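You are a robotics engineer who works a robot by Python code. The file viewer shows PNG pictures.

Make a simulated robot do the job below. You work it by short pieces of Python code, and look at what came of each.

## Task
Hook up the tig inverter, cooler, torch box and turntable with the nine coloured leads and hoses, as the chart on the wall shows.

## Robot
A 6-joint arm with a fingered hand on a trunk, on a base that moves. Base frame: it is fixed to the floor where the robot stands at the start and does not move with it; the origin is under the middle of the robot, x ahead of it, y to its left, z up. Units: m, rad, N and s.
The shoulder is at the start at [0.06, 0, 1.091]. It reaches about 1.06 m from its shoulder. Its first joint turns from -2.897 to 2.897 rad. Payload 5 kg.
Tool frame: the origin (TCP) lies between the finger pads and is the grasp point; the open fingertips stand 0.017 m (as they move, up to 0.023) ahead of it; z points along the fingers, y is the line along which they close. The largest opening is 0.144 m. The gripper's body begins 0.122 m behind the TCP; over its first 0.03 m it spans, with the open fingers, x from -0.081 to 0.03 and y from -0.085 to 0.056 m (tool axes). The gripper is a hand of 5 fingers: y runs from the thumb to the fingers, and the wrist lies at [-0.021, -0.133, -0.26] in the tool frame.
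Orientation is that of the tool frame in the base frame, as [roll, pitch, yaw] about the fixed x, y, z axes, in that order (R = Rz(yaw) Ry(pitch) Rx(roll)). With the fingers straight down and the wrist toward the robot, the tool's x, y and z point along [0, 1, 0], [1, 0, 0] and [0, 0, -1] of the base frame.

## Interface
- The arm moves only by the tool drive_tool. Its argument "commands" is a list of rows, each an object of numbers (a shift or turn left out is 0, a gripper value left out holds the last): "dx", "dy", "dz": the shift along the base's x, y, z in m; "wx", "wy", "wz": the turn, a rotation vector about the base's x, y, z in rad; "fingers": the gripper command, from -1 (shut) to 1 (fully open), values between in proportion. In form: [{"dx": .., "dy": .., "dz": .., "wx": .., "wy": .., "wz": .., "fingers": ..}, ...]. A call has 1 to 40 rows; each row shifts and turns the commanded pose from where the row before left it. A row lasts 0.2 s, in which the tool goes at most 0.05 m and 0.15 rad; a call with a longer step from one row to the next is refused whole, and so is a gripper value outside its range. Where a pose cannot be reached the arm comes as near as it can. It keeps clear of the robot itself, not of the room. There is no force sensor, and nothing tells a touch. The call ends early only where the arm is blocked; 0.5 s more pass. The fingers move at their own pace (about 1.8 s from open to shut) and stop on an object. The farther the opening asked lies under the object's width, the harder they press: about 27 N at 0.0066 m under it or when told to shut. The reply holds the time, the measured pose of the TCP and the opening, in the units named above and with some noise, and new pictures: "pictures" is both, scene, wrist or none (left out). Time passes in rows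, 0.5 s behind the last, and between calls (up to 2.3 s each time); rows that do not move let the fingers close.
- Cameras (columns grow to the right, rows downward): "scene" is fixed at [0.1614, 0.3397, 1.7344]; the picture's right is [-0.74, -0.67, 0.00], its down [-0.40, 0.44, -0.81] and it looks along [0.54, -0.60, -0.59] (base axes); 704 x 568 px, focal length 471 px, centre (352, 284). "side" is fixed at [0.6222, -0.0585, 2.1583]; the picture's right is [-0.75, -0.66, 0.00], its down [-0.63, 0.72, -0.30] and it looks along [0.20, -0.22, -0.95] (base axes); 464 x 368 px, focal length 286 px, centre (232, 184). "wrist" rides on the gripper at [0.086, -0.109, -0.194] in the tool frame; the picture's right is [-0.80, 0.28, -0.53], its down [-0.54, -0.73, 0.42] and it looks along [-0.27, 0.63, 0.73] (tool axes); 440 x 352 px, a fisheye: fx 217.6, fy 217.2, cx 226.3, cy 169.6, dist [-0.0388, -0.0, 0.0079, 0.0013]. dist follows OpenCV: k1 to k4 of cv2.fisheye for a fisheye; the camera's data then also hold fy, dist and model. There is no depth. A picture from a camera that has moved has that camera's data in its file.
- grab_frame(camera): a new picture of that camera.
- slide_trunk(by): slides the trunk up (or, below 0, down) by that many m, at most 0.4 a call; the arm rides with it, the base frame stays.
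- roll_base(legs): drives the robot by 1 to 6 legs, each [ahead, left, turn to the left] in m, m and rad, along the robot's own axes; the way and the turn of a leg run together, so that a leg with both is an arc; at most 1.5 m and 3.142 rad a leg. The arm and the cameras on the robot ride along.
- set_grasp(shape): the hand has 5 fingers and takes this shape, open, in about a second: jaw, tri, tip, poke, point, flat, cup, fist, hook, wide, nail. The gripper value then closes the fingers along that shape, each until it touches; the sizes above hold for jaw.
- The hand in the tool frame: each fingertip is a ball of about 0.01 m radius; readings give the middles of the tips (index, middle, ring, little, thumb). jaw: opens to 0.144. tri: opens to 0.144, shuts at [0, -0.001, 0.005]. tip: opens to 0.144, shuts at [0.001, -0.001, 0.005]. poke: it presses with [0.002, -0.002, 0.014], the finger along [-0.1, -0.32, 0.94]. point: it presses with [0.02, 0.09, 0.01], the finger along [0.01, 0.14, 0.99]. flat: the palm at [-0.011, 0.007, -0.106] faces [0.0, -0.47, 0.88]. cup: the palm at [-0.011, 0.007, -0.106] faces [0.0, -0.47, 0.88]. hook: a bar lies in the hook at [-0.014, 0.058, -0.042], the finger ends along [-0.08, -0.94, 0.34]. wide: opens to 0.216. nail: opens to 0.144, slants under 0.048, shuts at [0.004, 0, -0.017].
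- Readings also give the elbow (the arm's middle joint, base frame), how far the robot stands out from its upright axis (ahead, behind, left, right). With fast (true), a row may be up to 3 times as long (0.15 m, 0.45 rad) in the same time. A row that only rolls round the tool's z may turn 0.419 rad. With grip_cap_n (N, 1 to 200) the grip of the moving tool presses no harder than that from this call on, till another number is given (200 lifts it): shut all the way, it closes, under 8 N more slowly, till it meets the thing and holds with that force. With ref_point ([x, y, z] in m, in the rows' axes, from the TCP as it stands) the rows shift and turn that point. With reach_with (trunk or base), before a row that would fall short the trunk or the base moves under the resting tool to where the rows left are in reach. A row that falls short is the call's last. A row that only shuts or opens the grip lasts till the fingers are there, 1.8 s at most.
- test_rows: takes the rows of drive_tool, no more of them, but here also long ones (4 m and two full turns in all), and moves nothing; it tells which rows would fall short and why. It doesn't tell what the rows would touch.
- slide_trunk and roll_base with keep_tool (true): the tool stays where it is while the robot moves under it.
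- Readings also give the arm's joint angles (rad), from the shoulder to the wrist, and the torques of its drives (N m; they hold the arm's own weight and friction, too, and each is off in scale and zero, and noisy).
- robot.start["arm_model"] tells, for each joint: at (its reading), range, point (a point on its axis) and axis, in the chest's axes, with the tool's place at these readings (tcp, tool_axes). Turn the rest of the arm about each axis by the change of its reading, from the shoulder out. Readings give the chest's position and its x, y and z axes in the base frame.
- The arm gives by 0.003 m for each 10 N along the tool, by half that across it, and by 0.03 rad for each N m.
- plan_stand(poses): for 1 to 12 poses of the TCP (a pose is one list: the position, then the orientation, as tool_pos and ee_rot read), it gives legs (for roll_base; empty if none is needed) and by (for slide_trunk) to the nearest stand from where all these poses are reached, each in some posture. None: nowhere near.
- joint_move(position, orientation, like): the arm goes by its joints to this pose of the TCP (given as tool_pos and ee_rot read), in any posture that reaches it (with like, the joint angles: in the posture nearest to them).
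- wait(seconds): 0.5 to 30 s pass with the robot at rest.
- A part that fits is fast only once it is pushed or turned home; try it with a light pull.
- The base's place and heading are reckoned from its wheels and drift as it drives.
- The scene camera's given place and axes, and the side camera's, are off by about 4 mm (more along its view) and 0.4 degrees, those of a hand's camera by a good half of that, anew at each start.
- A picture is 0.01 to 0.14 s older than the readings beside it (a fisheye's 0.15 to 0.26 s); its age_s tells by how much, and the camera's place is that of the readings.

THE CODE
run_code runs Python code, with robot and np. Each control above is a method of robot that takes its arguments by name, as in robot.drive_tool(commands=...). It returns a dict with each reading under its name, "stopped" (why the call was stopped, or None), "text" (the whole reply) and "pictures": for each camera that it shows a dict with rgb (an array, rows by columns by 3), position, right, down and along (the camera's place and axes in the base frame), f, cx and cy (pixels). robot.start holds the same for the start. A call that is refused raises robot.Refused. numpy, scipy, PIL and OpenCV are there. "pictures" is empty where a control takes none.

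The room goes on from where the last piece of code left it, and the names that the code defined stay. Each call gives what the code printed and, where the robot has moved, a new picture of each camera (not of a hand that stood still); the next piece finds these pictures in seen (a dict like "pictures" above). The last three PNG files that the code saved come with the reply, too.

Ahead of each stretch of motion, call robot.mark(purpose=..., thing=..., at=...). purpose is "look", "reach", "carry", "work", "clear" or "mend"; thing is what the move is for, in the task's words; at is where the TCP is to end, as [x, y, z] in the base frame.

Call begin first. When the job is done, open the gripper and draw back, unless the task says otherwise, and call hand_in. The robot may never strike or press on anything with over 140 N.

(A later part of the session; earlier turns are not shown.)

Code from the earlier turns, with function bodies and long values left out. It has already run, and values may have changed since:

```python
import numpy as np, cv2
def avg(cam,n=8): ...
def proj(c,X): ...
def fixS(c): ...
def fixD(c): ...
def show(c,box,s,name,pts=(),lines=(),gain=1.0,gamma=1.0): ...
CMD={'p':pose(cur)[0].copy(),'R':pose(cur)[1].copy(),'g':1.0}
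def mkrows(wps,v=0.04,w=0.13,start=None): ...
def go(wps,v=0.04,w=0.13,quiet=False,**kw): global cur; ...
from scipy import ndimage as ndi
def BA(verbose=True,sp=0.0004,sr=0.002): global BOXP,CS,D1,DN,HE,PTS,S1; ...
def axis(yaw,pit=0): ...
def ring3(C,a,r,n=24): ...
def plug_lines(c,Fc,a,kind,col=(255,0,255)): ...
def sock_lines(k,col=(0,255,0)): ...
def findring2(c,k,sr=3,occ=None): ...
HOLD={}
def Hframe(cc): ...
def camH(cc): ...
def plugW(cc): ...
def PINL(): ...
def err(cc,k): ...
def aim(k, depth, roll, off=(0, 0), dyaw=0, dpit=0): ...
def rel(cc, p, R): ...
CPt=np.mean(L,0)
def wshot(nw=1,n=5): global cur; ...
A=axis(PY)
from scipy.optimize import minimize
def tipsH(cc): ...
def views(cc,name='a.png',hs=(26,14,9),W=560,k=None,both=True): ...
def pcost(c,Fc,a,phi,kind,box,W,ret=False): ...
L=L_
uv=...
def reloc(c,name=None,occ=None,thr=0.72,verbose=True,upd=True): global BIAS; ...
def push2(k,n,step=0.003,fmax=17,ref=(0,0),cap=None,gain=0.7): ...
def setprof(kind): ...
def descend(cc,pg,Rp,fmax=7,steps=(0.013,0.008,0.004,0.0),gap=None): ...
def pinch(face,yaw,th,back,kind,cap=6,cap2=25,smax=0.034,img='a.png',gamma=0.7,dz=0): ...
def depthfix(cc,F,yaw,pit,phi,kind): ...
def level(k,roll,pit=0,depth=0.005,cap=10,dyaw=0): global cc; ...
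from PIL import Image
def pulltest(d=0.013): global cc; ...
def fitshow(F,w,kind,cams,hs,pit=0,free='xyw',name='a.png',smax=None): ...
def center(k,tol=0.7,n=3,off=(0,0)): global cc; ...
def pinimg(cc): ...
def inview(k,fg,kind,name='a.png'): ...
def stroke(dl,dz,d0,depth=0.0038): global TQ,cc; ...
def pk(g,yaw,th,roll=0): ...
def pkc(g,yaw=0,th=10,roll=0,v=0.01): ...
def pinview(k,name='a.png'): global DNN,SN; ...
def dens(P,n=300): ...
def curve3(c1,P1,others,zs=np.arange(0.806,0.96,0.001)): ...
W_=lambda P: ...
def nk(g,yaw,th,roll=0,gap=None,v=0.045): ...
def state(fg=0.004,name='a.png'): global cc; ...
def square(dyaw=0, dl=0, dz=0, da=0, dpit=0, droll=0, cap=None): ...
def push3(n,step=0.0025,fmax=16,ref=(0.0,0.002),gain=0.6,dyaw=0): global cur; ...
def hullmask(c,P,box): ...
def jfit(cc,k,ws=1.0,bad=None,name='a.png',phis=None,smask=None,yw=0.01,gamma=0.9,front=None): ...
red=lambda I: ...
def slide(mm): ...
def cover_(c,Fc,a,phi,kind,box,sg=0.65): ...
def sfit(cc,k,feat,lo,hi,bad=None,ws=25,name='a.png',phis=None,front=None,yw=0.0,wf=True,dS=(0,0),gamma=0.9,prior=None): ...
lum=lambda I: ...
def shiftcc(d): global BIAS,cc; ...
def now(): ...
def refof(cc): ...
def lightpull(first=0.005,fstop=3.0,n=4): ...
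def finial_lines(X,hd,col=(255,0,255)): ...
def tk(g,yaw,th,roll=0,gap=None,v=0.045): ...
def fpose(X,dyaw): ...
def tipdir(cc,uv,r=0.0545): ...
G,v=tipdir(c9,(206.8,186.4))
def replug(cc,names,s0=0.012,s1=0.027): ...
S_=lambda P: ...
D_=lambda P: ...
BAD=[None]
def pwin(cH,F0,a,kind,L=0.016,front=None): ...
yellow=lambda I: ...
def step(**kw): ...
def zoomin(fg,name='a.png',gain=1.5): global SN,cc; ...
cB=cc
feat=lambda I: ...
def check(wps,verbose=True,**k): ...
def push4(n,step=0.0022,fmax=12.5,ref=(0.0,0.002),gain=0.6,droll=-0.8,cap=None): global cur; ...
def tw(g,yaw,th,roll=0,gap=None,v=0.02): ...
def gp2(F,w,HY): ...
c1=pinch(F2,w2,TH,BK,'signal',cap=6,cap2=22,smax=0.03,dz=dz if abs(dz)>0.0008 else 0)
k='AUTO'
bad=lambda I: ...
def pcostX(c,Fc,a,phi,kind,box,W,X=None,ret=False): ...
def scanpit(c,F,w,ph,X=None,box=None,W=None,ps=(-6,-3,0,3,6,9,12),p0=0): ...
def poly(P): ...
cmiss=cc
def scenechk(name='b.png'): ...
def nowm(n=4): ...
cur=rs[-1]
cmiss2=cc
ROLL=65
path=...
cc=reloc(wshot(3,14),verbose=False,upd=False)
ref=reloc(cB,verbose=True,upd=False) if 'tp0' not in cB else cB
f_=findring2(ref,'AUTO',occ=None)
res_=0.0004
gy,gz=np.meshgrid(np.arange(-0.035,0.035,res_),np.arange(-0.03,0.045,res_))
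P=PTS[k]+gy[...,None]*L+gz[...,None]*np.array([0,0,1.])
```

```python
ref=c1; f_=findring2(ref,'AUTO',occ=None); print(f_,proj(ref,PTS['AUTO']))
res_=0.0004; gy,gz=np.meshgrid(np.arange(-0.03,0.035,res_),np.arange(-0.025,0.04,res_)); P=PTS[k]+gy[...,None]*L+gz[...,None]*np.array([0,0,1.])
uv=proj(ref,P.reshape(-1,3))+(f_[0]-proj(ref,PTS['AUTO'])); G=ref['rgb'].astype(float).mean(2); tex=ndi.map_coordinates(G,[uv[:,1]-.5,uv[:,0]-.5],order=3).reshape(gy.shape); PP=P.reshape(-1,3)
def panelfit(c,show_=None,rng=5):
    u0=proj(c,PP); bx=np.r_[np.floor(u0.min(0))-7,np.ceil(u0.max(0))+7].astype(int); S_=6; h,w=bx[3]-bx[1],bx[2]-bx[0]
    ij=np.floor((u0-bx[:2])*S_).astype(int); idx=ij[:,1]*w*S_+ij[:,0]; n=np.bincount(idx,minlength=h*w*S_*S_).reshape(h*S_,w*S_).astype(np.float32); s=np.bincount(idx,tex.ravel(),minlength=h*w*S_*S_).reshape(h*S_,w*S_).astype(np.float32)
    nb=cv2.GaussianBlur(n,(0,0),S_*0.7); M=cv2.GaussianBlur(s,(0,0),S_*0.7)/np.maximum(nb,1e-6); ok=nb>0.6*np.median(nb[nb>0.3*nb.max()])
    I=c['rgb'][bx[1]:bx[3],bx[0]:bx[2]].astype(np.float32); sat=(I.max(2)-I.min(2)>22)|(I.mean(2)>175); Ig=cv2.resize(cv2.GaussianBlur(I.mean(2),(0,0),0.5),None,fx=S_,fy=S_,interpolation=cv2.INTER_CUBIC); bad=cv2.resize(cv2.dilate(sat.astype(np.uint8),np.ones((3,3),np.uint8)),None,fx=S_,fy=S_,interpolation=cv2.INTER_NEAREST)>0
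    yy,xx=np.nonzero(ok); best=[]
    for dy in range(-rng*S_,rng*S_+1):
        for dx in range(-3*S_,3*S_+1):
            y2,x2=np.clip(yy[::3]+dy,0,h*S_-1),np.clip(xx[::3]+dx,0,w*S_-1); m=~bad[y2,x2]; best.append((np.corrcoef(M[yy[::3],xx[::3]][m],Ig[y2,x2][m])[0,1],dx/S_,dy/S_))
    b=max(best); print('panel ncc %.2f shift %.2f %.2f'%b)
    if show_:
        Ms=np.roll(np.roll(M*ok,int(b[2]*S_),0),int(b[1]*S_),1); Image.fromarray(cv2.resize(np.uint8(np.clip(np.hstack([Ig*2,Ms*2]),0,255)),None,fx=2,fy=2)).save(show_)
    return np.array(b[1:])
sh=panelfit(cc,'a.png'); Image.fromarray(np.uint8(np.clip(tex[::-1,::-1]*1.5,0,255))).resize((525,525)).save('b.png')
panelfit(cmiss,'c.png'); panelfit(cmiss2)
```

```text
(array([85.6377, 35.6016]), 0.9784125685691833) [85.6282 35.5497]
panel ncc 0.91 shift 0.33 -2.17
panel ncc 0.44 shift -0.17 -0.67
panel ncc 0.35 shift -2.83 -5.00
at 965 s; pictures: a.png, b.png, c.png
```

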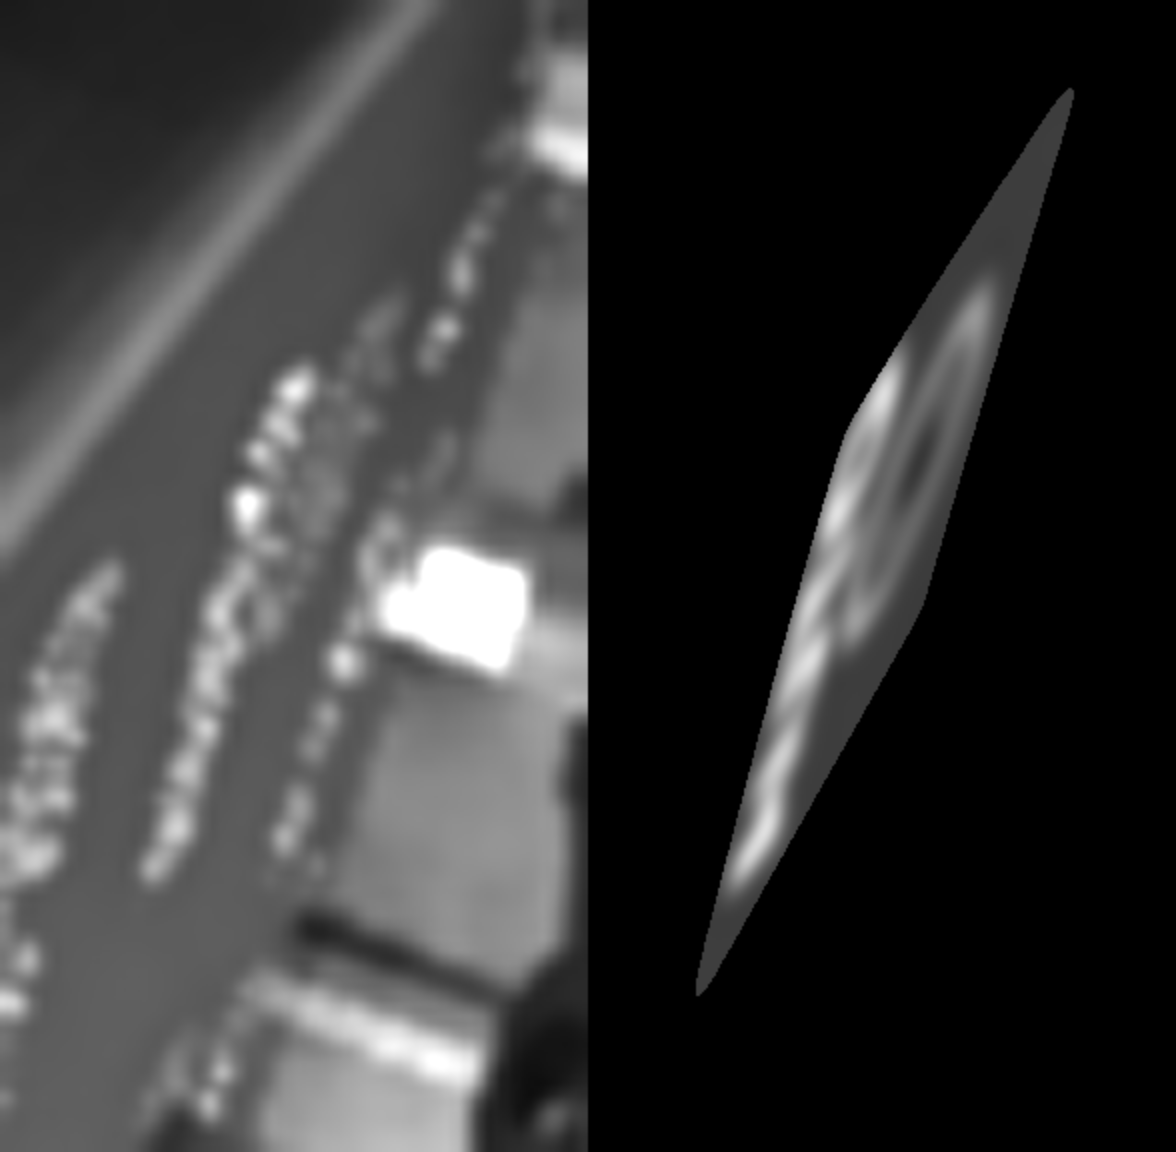

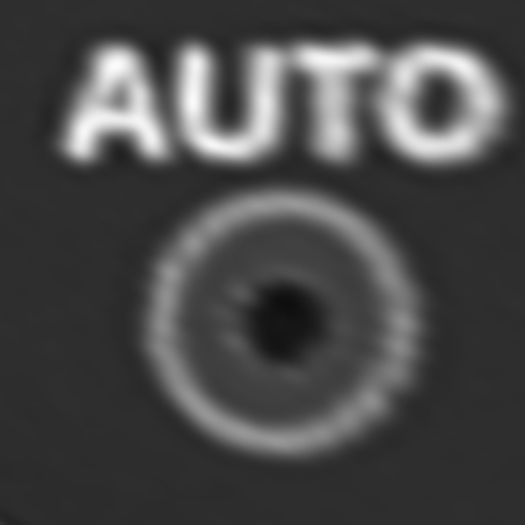

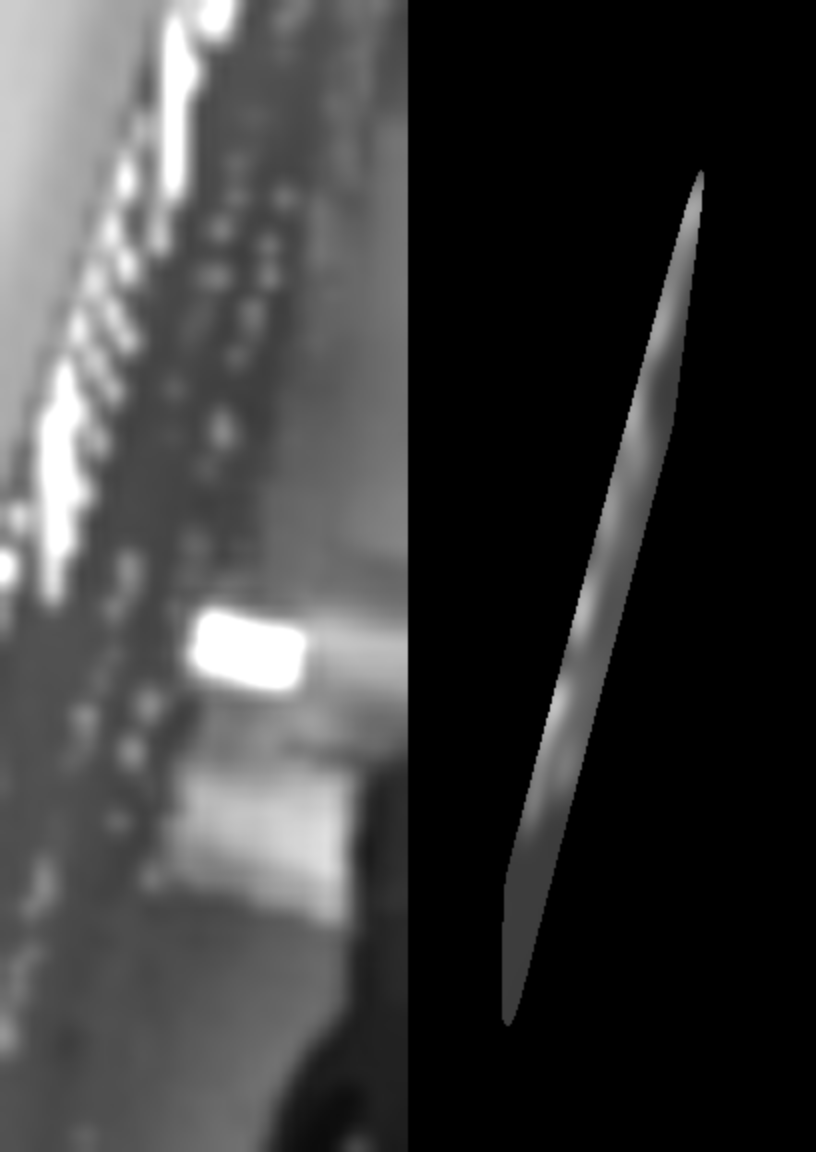

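```python
def regcc(rng=5):
    global cc
    sh=panelfit(cc,None,rng); u0=proj(cc,PTS[k]); v=cc['position']-PTS[k]; n=np.cross(A,v); n/=np.linalg.norm(n)
    Jm=np.array([(proj(cc,PTS[k]-d*1e-3)-u0) for d in (A,n)]).T; x=np.linalg.solve(Jm,sh)*1e-3; d=A*x[0]+n*x[1]; print('hand shift',(d*1e3).round(1)); shiftcc(d)
regcc(); SN=fixS(avg('scene',40)[0])
def twofit(name='a.png',pits=None):
    """wrist: whole outline by colour; scene: chroma coverage away from the thumb"""
    global _tf
    cH=camH(cc); P0,RH=Hframe(cc); Fw,Aw=plugW(cc); T=cc['tp']+cc['tips'][[0,4]]@cc['tR'].T
    def chroma(Z): return np.minimum(Z[...,0]*1.25,Z[...,2])-Z[...,1]
    data=[]
    for cam,m in ((cc,4),(SN,3.5)):
        Pq=np.vstack([ring3(Fw+Aw*s,Aw,0.0096) for s in (0.0,-0.036)]); uv=proj(cam,Pq); bx=np.r_[np.floor(uv.min(0))-5,np.ceil(uv.max(0))+5].astype(int)
        Wm=cv2.dilate((hullmask(cam,Pq,bx)>0).astype(np.uint8),cv2.getStructuringElement(cv2.MORPH_ELLIPSE,(7,7)))>0; yy,xx=np.mgrid[bx[1]:bx[3],bx[0]:bx[2]]+0.5
        def cut(X,r):
            u=proj(cam,X); rr=np.linalg.norm(proj(cam,X+r*cam['right'])-u); return np.hypot(xx-u[0],yy-u[1])>rr
        for s in np.linspace(0,1,12): Wm&=cut(T[1]+s*(cc['tR']@[0.006,-0.035,-0.02]),0.0135 if cam is SN else 0.0115)&cut(Fw-Aw*(0.0385+s*0.02),0.0075)
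        data.append((cam,bx,Wm,cam['rgb'][bx[1]:bx[3],bx[0]:bx[2]].astype(float)))
    cam,bs,Ws,Z=data[1]; J=chroma(Z); lo,hi=-2,np.percentile(J[Ws],88); Jn=np.clip((J-lo)/(hi-lo),0,1)
    Bm=BAD[0]; BAD[0]=lambda I:(I[...,0]-I[...,2]>45)&(I[...,0]>95); box,W=pwin(cH,HOLD['F'],axis(HOLD['yaw'],HOLD['pit']),'signal',L=0.02); BAD[0]=Bm
    _,bw,Ww,Zw=data[0]
    def un(x): return HOLD['F']+x[:3]*1e-3,HOLD['yaw']+2*x[3],HOLD['pit']+3*x[4],HOLD['phi']+x[5]*0.3
    def cost(x,parts=False):
        F,w,p,ph=un(x); a=axis(w,p); c1_=pcost(cH,F,a,ph,'signal',box,W)
        Aw=RH@a; u=np.cross([0,0,1.],a); u/=np.linalg.norm(u); u=RH@u; u2=np.cross([0,0,1.],Aw); u2/=np.linalg.norm(u2); dr=np.arctan2(np.cross(u2,u)@Aw,u2@u)
        M=cover_(SN,P0+RH@F,Aw,ph+dr,'signal',tuple(bs),sg=0.95); r=(np.clip(M*1.12,0,1)-Jn)[Ws]; c2=np.mean(np.sqrt(r*r+0.01)-0.1)
        return (c1_,c2,M) if parts else c1_+40*c2
    x=np.zeros(6)
    for sc in (1.5,0.8,0.4): x=minimize(cost,x,method='Nelder-Mead',options=dict(initial_simplex=x+np.vstack([np.zeros(6),sc*np.eye(6)]),xatol=0.03,fatol=0.002)).x
    c1_,c2,M=cost(x,True); F,w,p,ph=un(x); a=axis(w,p); Tm=tipsH(cc).mean(0); back=(F-Tm)@a; HOLD.update(F=F,yaw=w,pit=p,phi=ph%(np.pi/3),back=back)
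    print('twofit %.2f %.3f'%(c1_,c2),'F',(F*1e3).round(1),'yaw %.1f pit %.1f phi %.0f back %.1f sink %.1f'%(w,p,np.degrees(HOLD['phi']),back*1e3,(Tm-F+a*back)[2]*1e3)); err(cc,k)
    Fw,Aw=plugW(cc); u=proj(cc,Fw-Aw*0.008); ims=[show(cc,(u[0]-32,u[1]-30,u[0]+32,u[1]+30),9.4,None,lines=plug_lines(cc,Fw,Aw,'signal')+sock_lines(k),gamma=0.7)]
    b2=(bs[0]-4,bs[1]-3,bs[2],bs[3]); s=560/max(b2[2]-b2[0],b2[3]-b2[1]); ims.append(show(SN,b2,s,None,lines=plug_lines(SN,Fw,Aw,'signal')+sock_lines(k),gamma=0.8))
    D=np.uint8(np.dstack([Jn,np.clip(M*1.12,0,1),Ws*0.5])*255); ims.append(cv2.resize(D,None,fx=s,fy=s,interpolation=cv2.INTER_NEAREST)); o=np.zeros((570,1800,3),np.uint8)
    for i,im in enumerate(ims): im=im[:570,:600]; o[:im.shape[0],600*i:600*i+im.shape[1]]=im
    Image.fromarray(o).save(name)
H_C=dict(HOLD); err(cc,k); twofit()
```

```text
panel ncc 0.91 shift 0.33 -2.17
hand shift [-0.5  1.8  1.3]
AUTO tip depth -10.2 left 1.2 up -0.5 mm | yaw 0.1 pit -0.3 | face gap 19.0
twofit 3.98 0.026 F [16.1  0.7 15.3] yaw 3.3 pit 3.7 phi 34 back 19.2 sink 2.7
AUTO tip depth -10.3 left 3.2 up -0.9 mm | yaw 0.6 pit 3.7 | face gap 19.1
at 965 s; pictures: a.png
```

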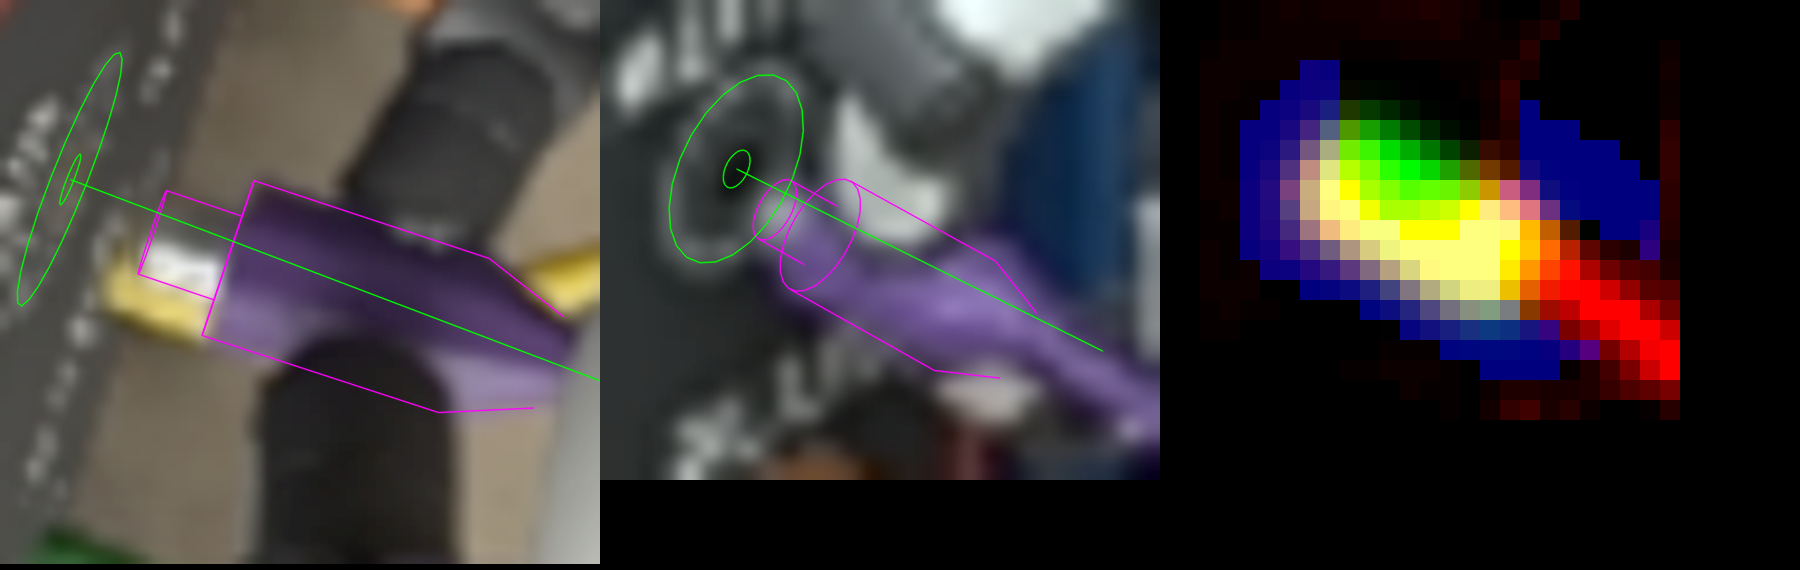

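```python
slide(-0.7); HOLD['pit']-=2.0; HOLD['yaw']-=1.0; err(cc,k)
path=[rel(cc,*aim(k,-0.0075,ROLL,(0,0),0,0))+(None,0.004),rel(cc,*aim(k,-0.0052,ROLL,(0,0),0,0))+(None,0.003)]
robot.mark(purpose='mend',thing='second purple plug into AUTO',at=path[-1][0].tolist())
print(check(path)); go(path,w=0.06)
cc=reloc(wshot(3,14),verbose=False,upd=False); print(cc['tips'][[0,4]],cc['gap']); err(cc,k); regcc(); err(cc,k)
SN=fixS(avg('scene',40)[0]); DNN=fixD(avg('side',10)[0]); views(cc,'b.png',hs=(30,13,10),W=560,k=k); H_D=dict(HOLD); twofit('a.png')
```

```text
AUTO tip depth -10.2 left 3.9 up -1.8 mm | yaw 2.0 pit 2.0 | face gap 19.0
rows 3 ikerr 0.0000 jump 0.03 marg 0.73 qend [ 0.63  0.89  0.77 -0.06  1.84  0.66] clear {}
True
t966.0 tcp [ 0.9148 -0.4923  0.9286] err mm [ 0.1  2.7 -1.7] rot [-0.4 -0.3  0.2] gap 0.0089 q [ 0.62  0.87  0.79 -0.05  1.81  0.66]
[[ 0.0038  0.0141 -0.0153]
 [ 0.0026 -0.0175 -0.0175]] 0.009
AUTO tip depth -5.6 left 1.0 up 0.5 mm | yaw 0.2 pit 0.4 | face gap 14.4
panel ncc 0.87 shift 0.17 1.17
hand shift [ 0.6 -0.9 -0.6]
AUTO tip depth -5.0 left 0.1 up -0.1 mm | yaw 0.2 pit 0.4 | face gap 13.8
twofit 3.80 0.034 F [15.6  1.  14.1] yaw 4.4 pit 1.1 phi 43 back 19.2 sink 2.5
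AUTO tip depth -5.6 left 1.1 up 0.6 mm | yaw 1.6 pit 2.0 | face gap 14.4
at 967 s; pictures: scene, wrist, side, b.png, a.png
```

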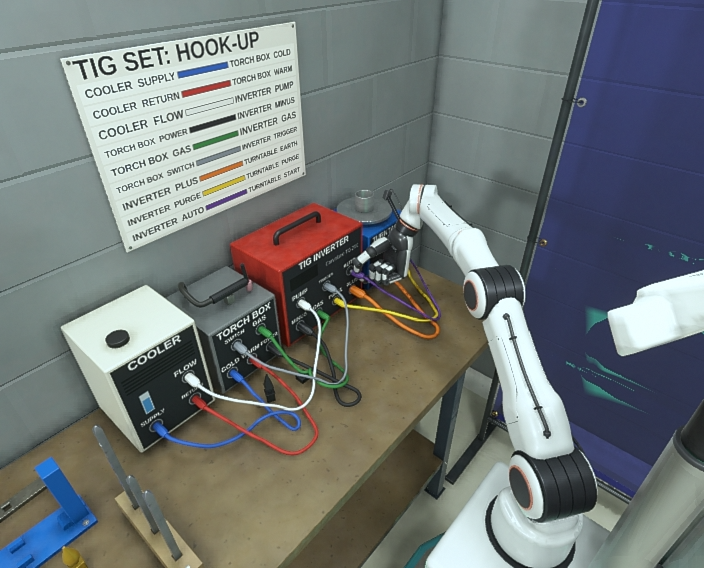

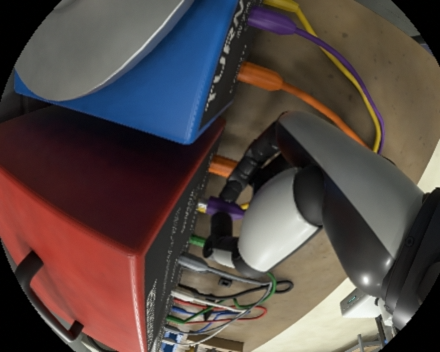

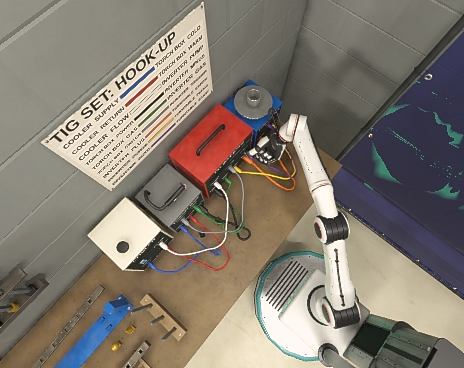

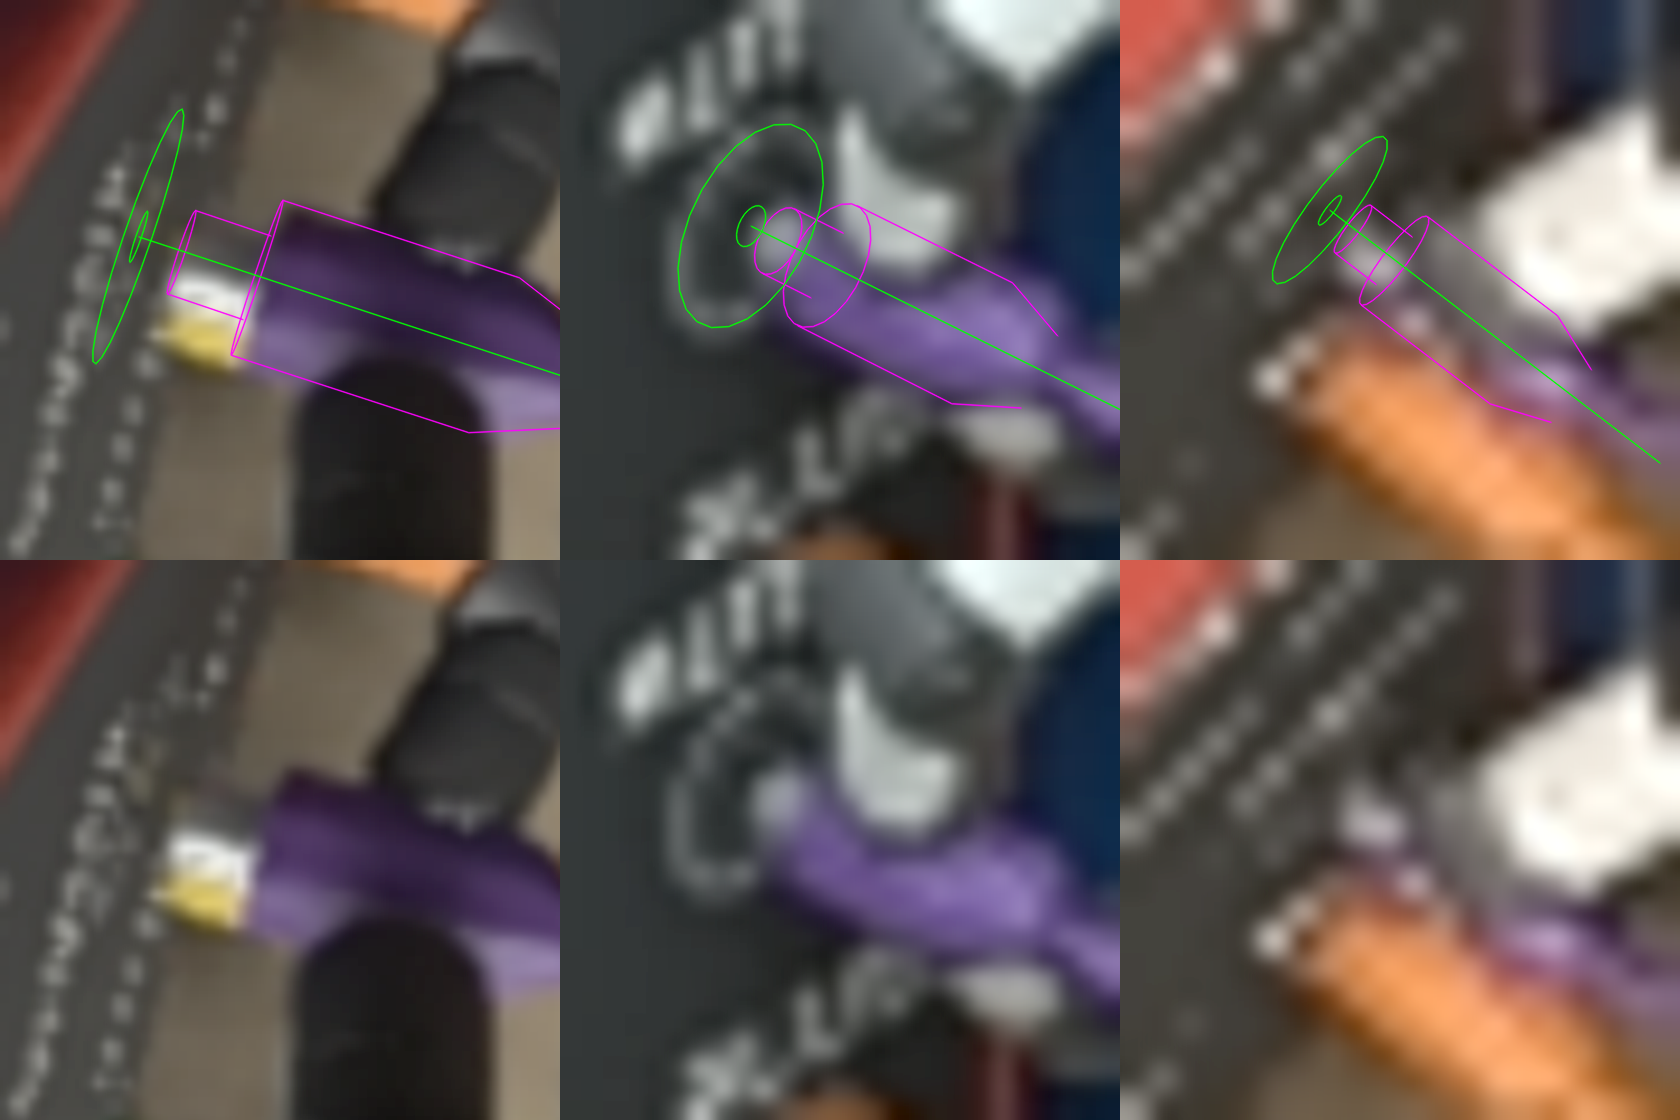

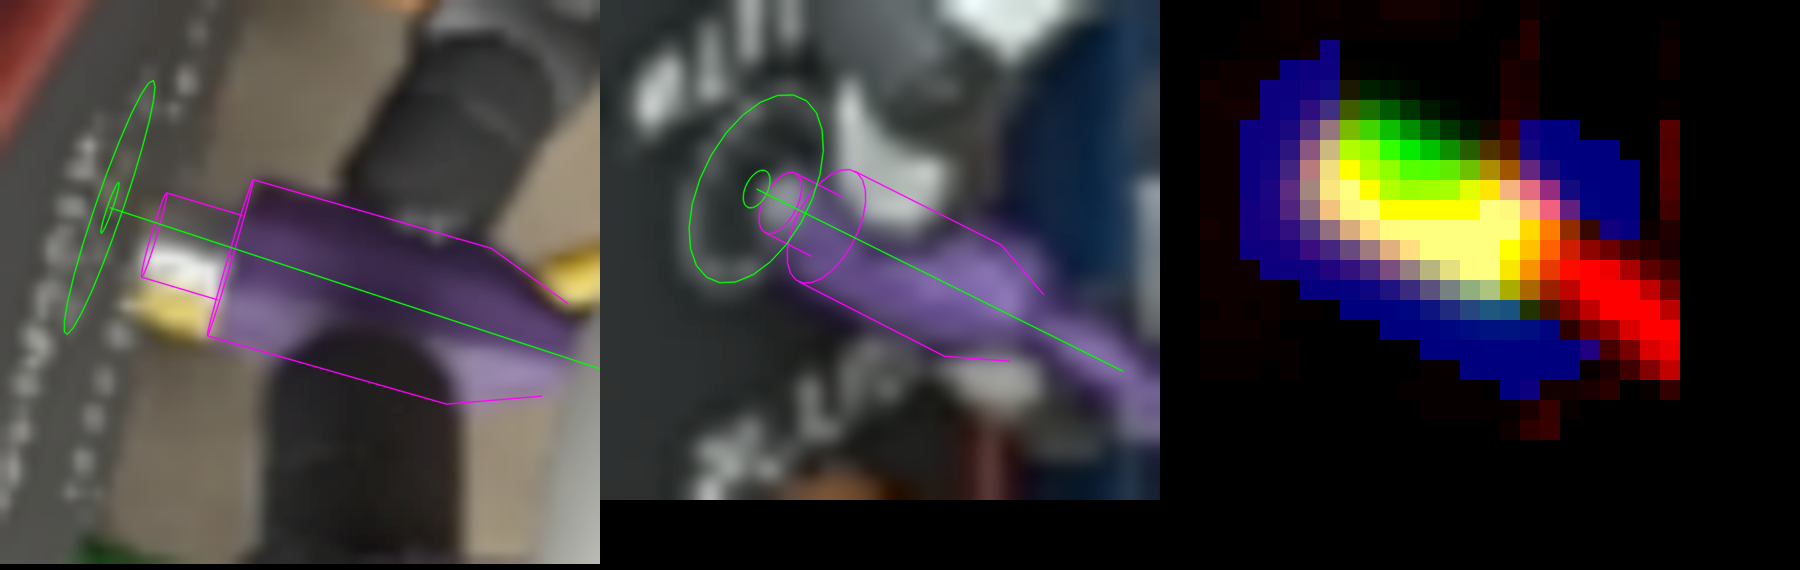

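```python
stroke(-0.0008,-0.0005,-0.0055,0.0033)
SN=fixS(avg('scene',16)[0]); DNN=fixD(avg('side',6)[0]); views(cc,'b.png',hs=(30,13,10),W=560,k=k)
```

```text
rings 0 corr [0.4 1.6 1.2] gap 0.009 AUTO tip depth 3.0 left -1.0 up -0.9 mm | yaw 1.6 pit 1.7 | face gap 5.8
[-1.  -0.  -2.1]
at 969 s; pictures: scene, wrist, side, a.png, b.png
```

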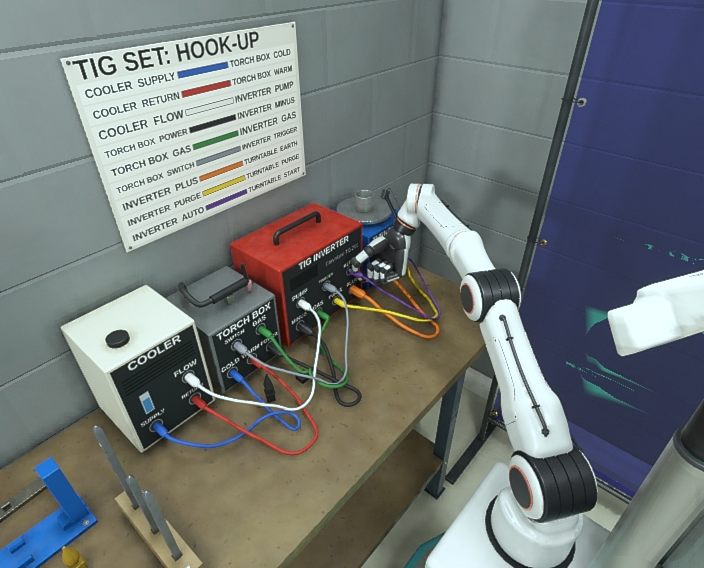

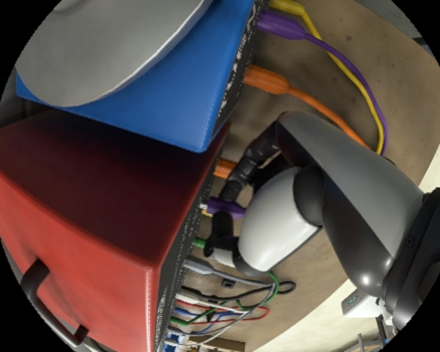

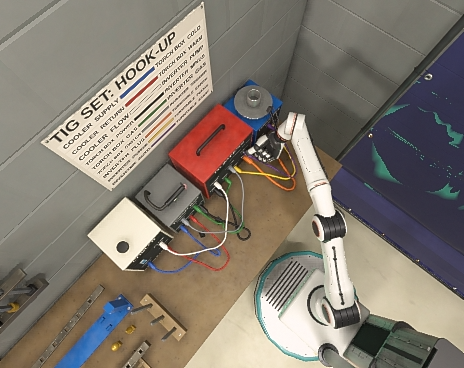

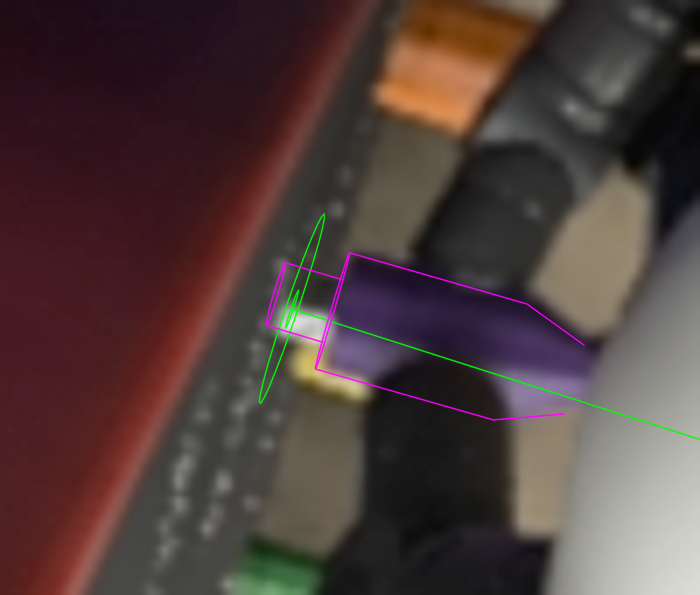

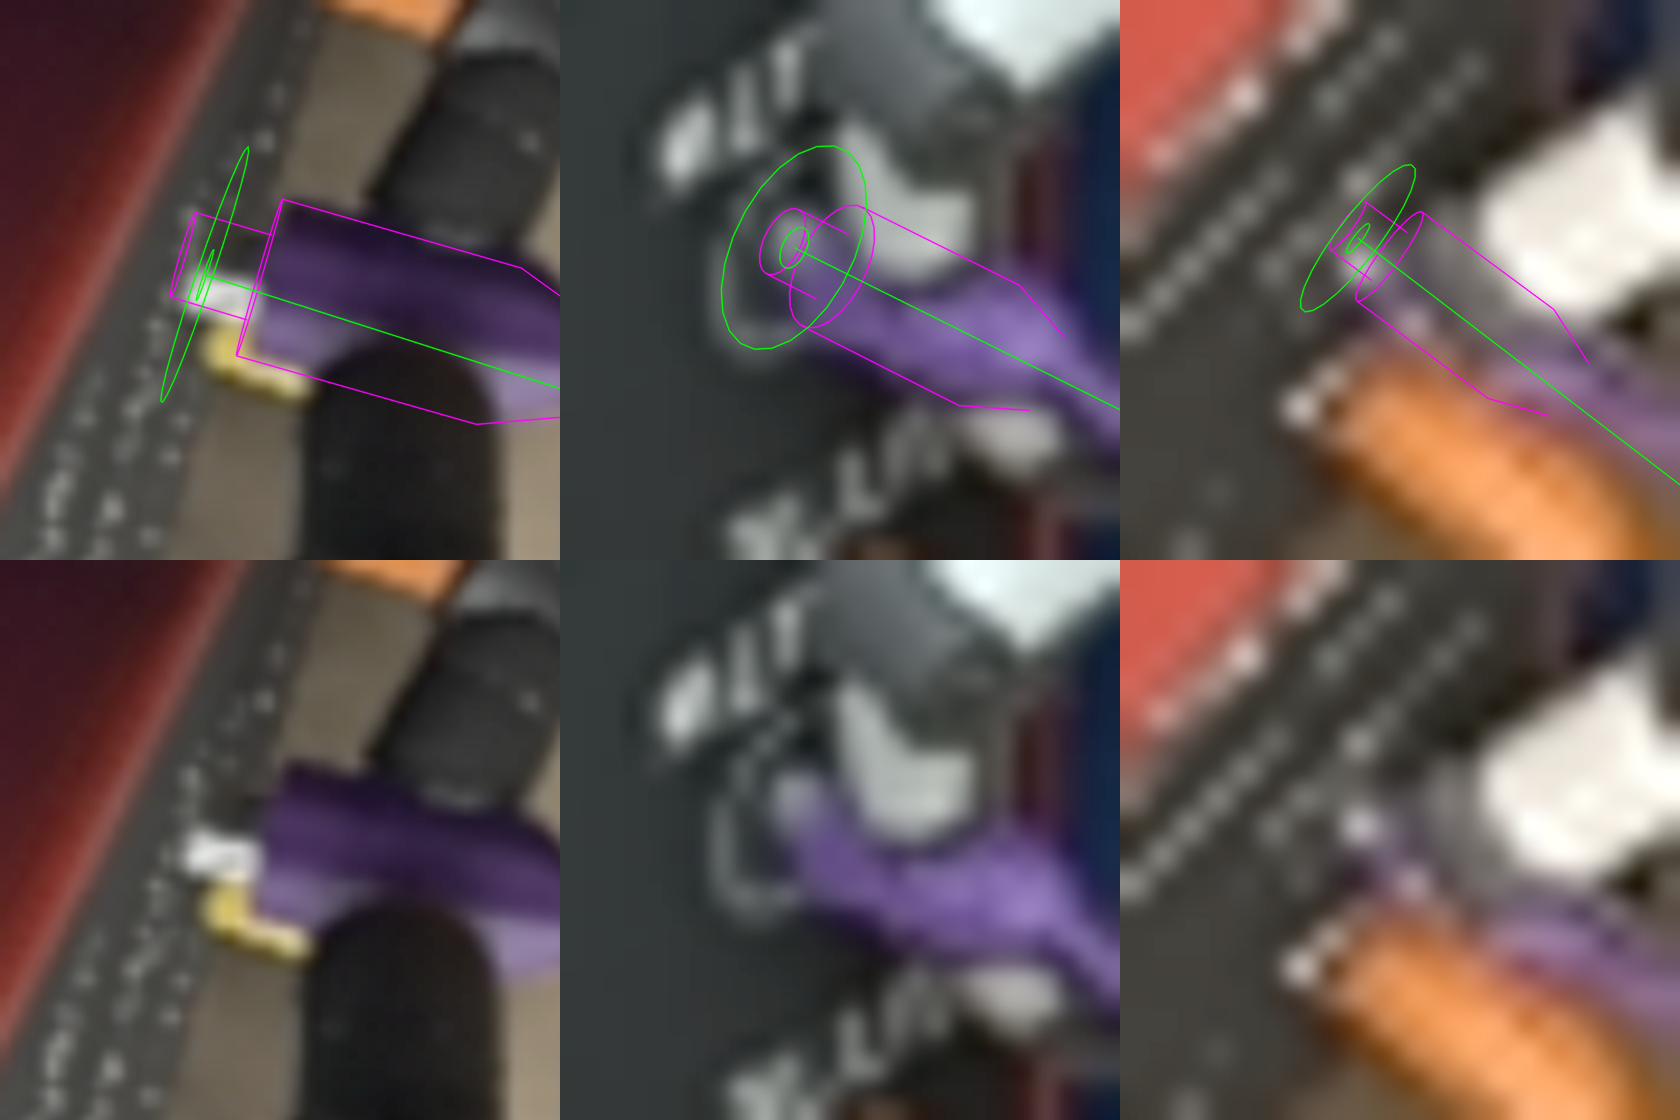

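```python
REF=refof(cc)
robot.mark(purpose='work',thing='second purple plug into AUTO',at=(CMD['p']+A*0.009).tolist())
push3(2,step=0.0023,ref=REF,fmax=9)
state(0.003); zoomin(0.003,'b.png',gain=1.2)
```

```text
ref [-1.7  3. ] now [-3.4  1.3]
[-0.9 -0.9 -5.4] tips depth [-21.2 -23.3] mid l,z [-4.   2.5] toolx [0.0044 0.0024] gap 0.0091
[-3.8 -2.5 -6.2] tips depth [-22.3 -24.6] mid l,z [-2.7  2.4] toolx [0.0044 0.0021] gap 0.0092
force [-5.1 -2.1 -6.2] gap 0.0092 [[-0.0223, -0.0086, -0.0113], [-0.0248, 0.0017, 0.0172]] [-1.7  0.6 -1.5]
force [-3.9 -2.4 -6. ] gap 0.0092
at 971 s; pictures: scene, wrist, side, a.png, b.png
```

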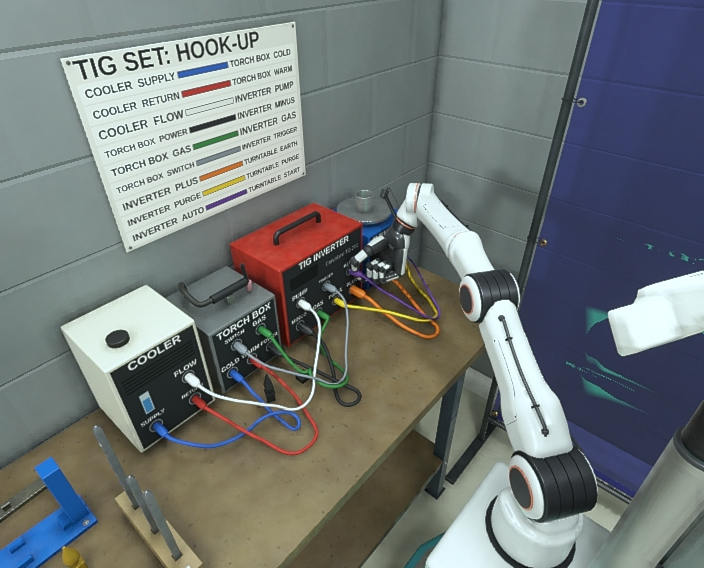

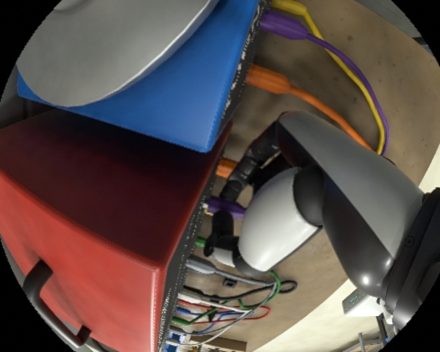

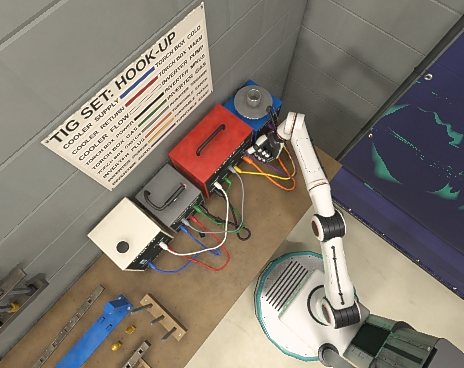

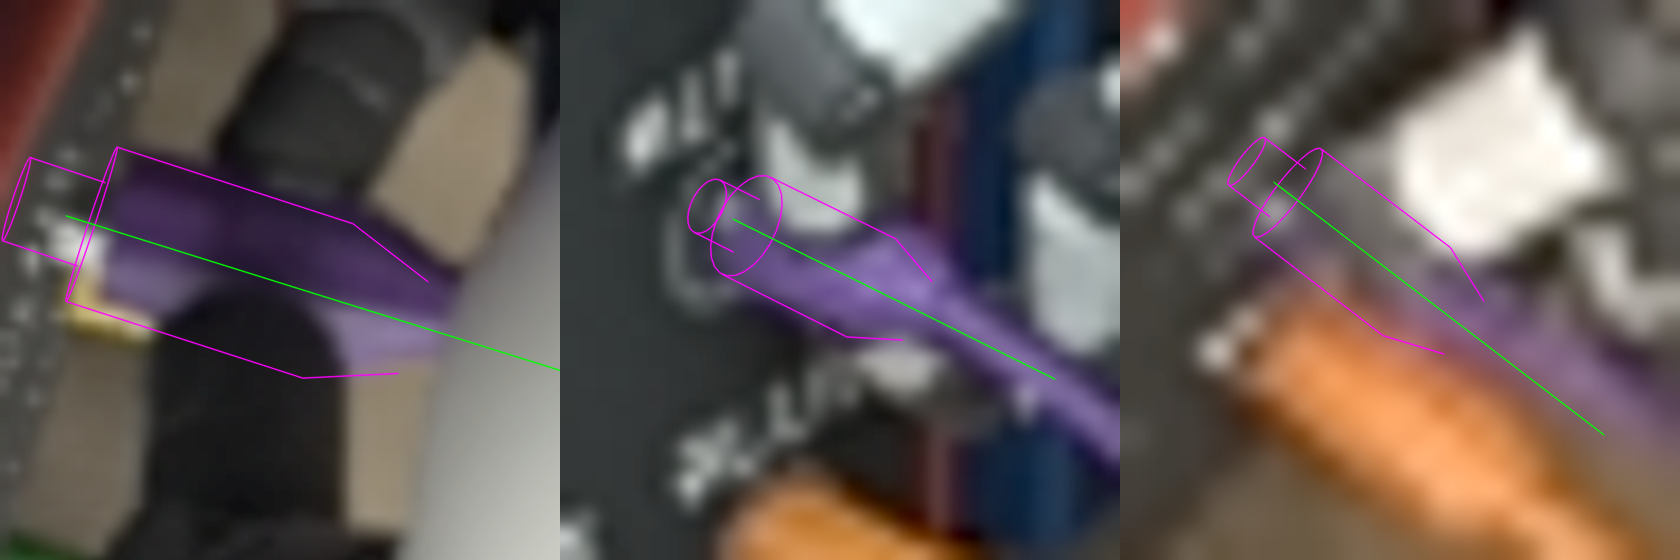

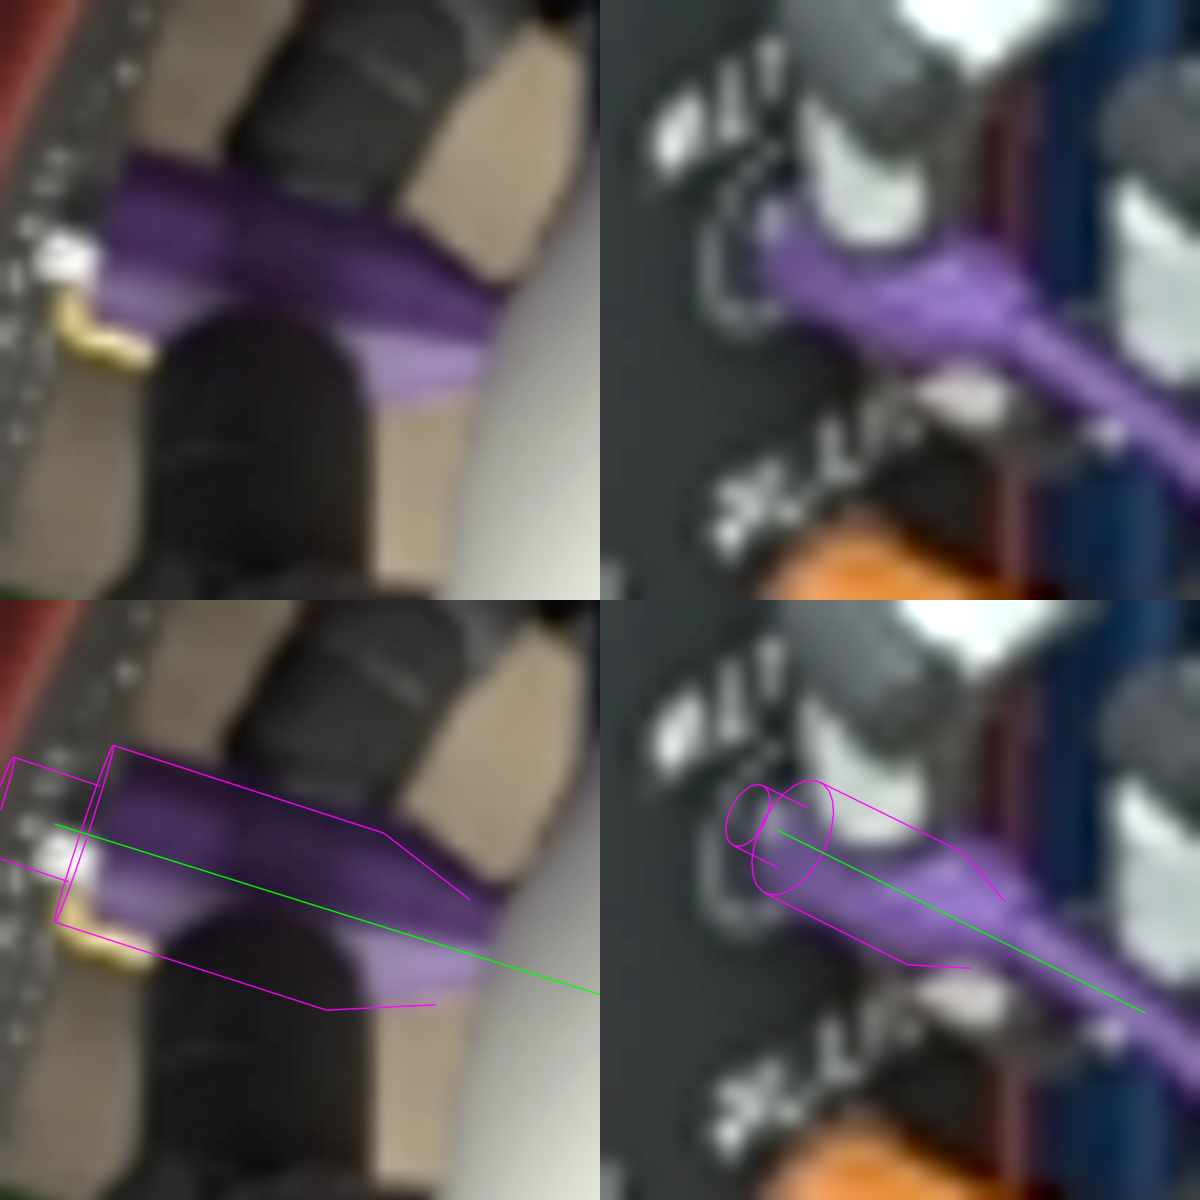

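```python
REF=np.array([-0.0012,0.0024])
push3(4,step=0.0022,ref=REF,fmax=12.5)
zoomin(0.0,'b.png',gain=1.2)
```

```text
[-8.8 -1.8 -6.4] tips depth [-20.6 -22.2] mid l,z [-2.8  2.2] toolx [0.0042 0.0021] gap 0.0093
[-3.9 -3.1 -6.9] tips depth [-18.2 -19.8] mid l,z [-1.2  3.7] toolx [0.0042 0.0021] gap 0.0092
[-13.6  -0.1  -6.5] tips depth [-15.5 -18.6] mid l,z [-1.3  3.3] toolx [0.0049 0.002 ] gap 0.0092
force [-11.   -0.6  -7.2] gap 0.0093
at 974 s; pictures: scene, wrist, side, b.png
```

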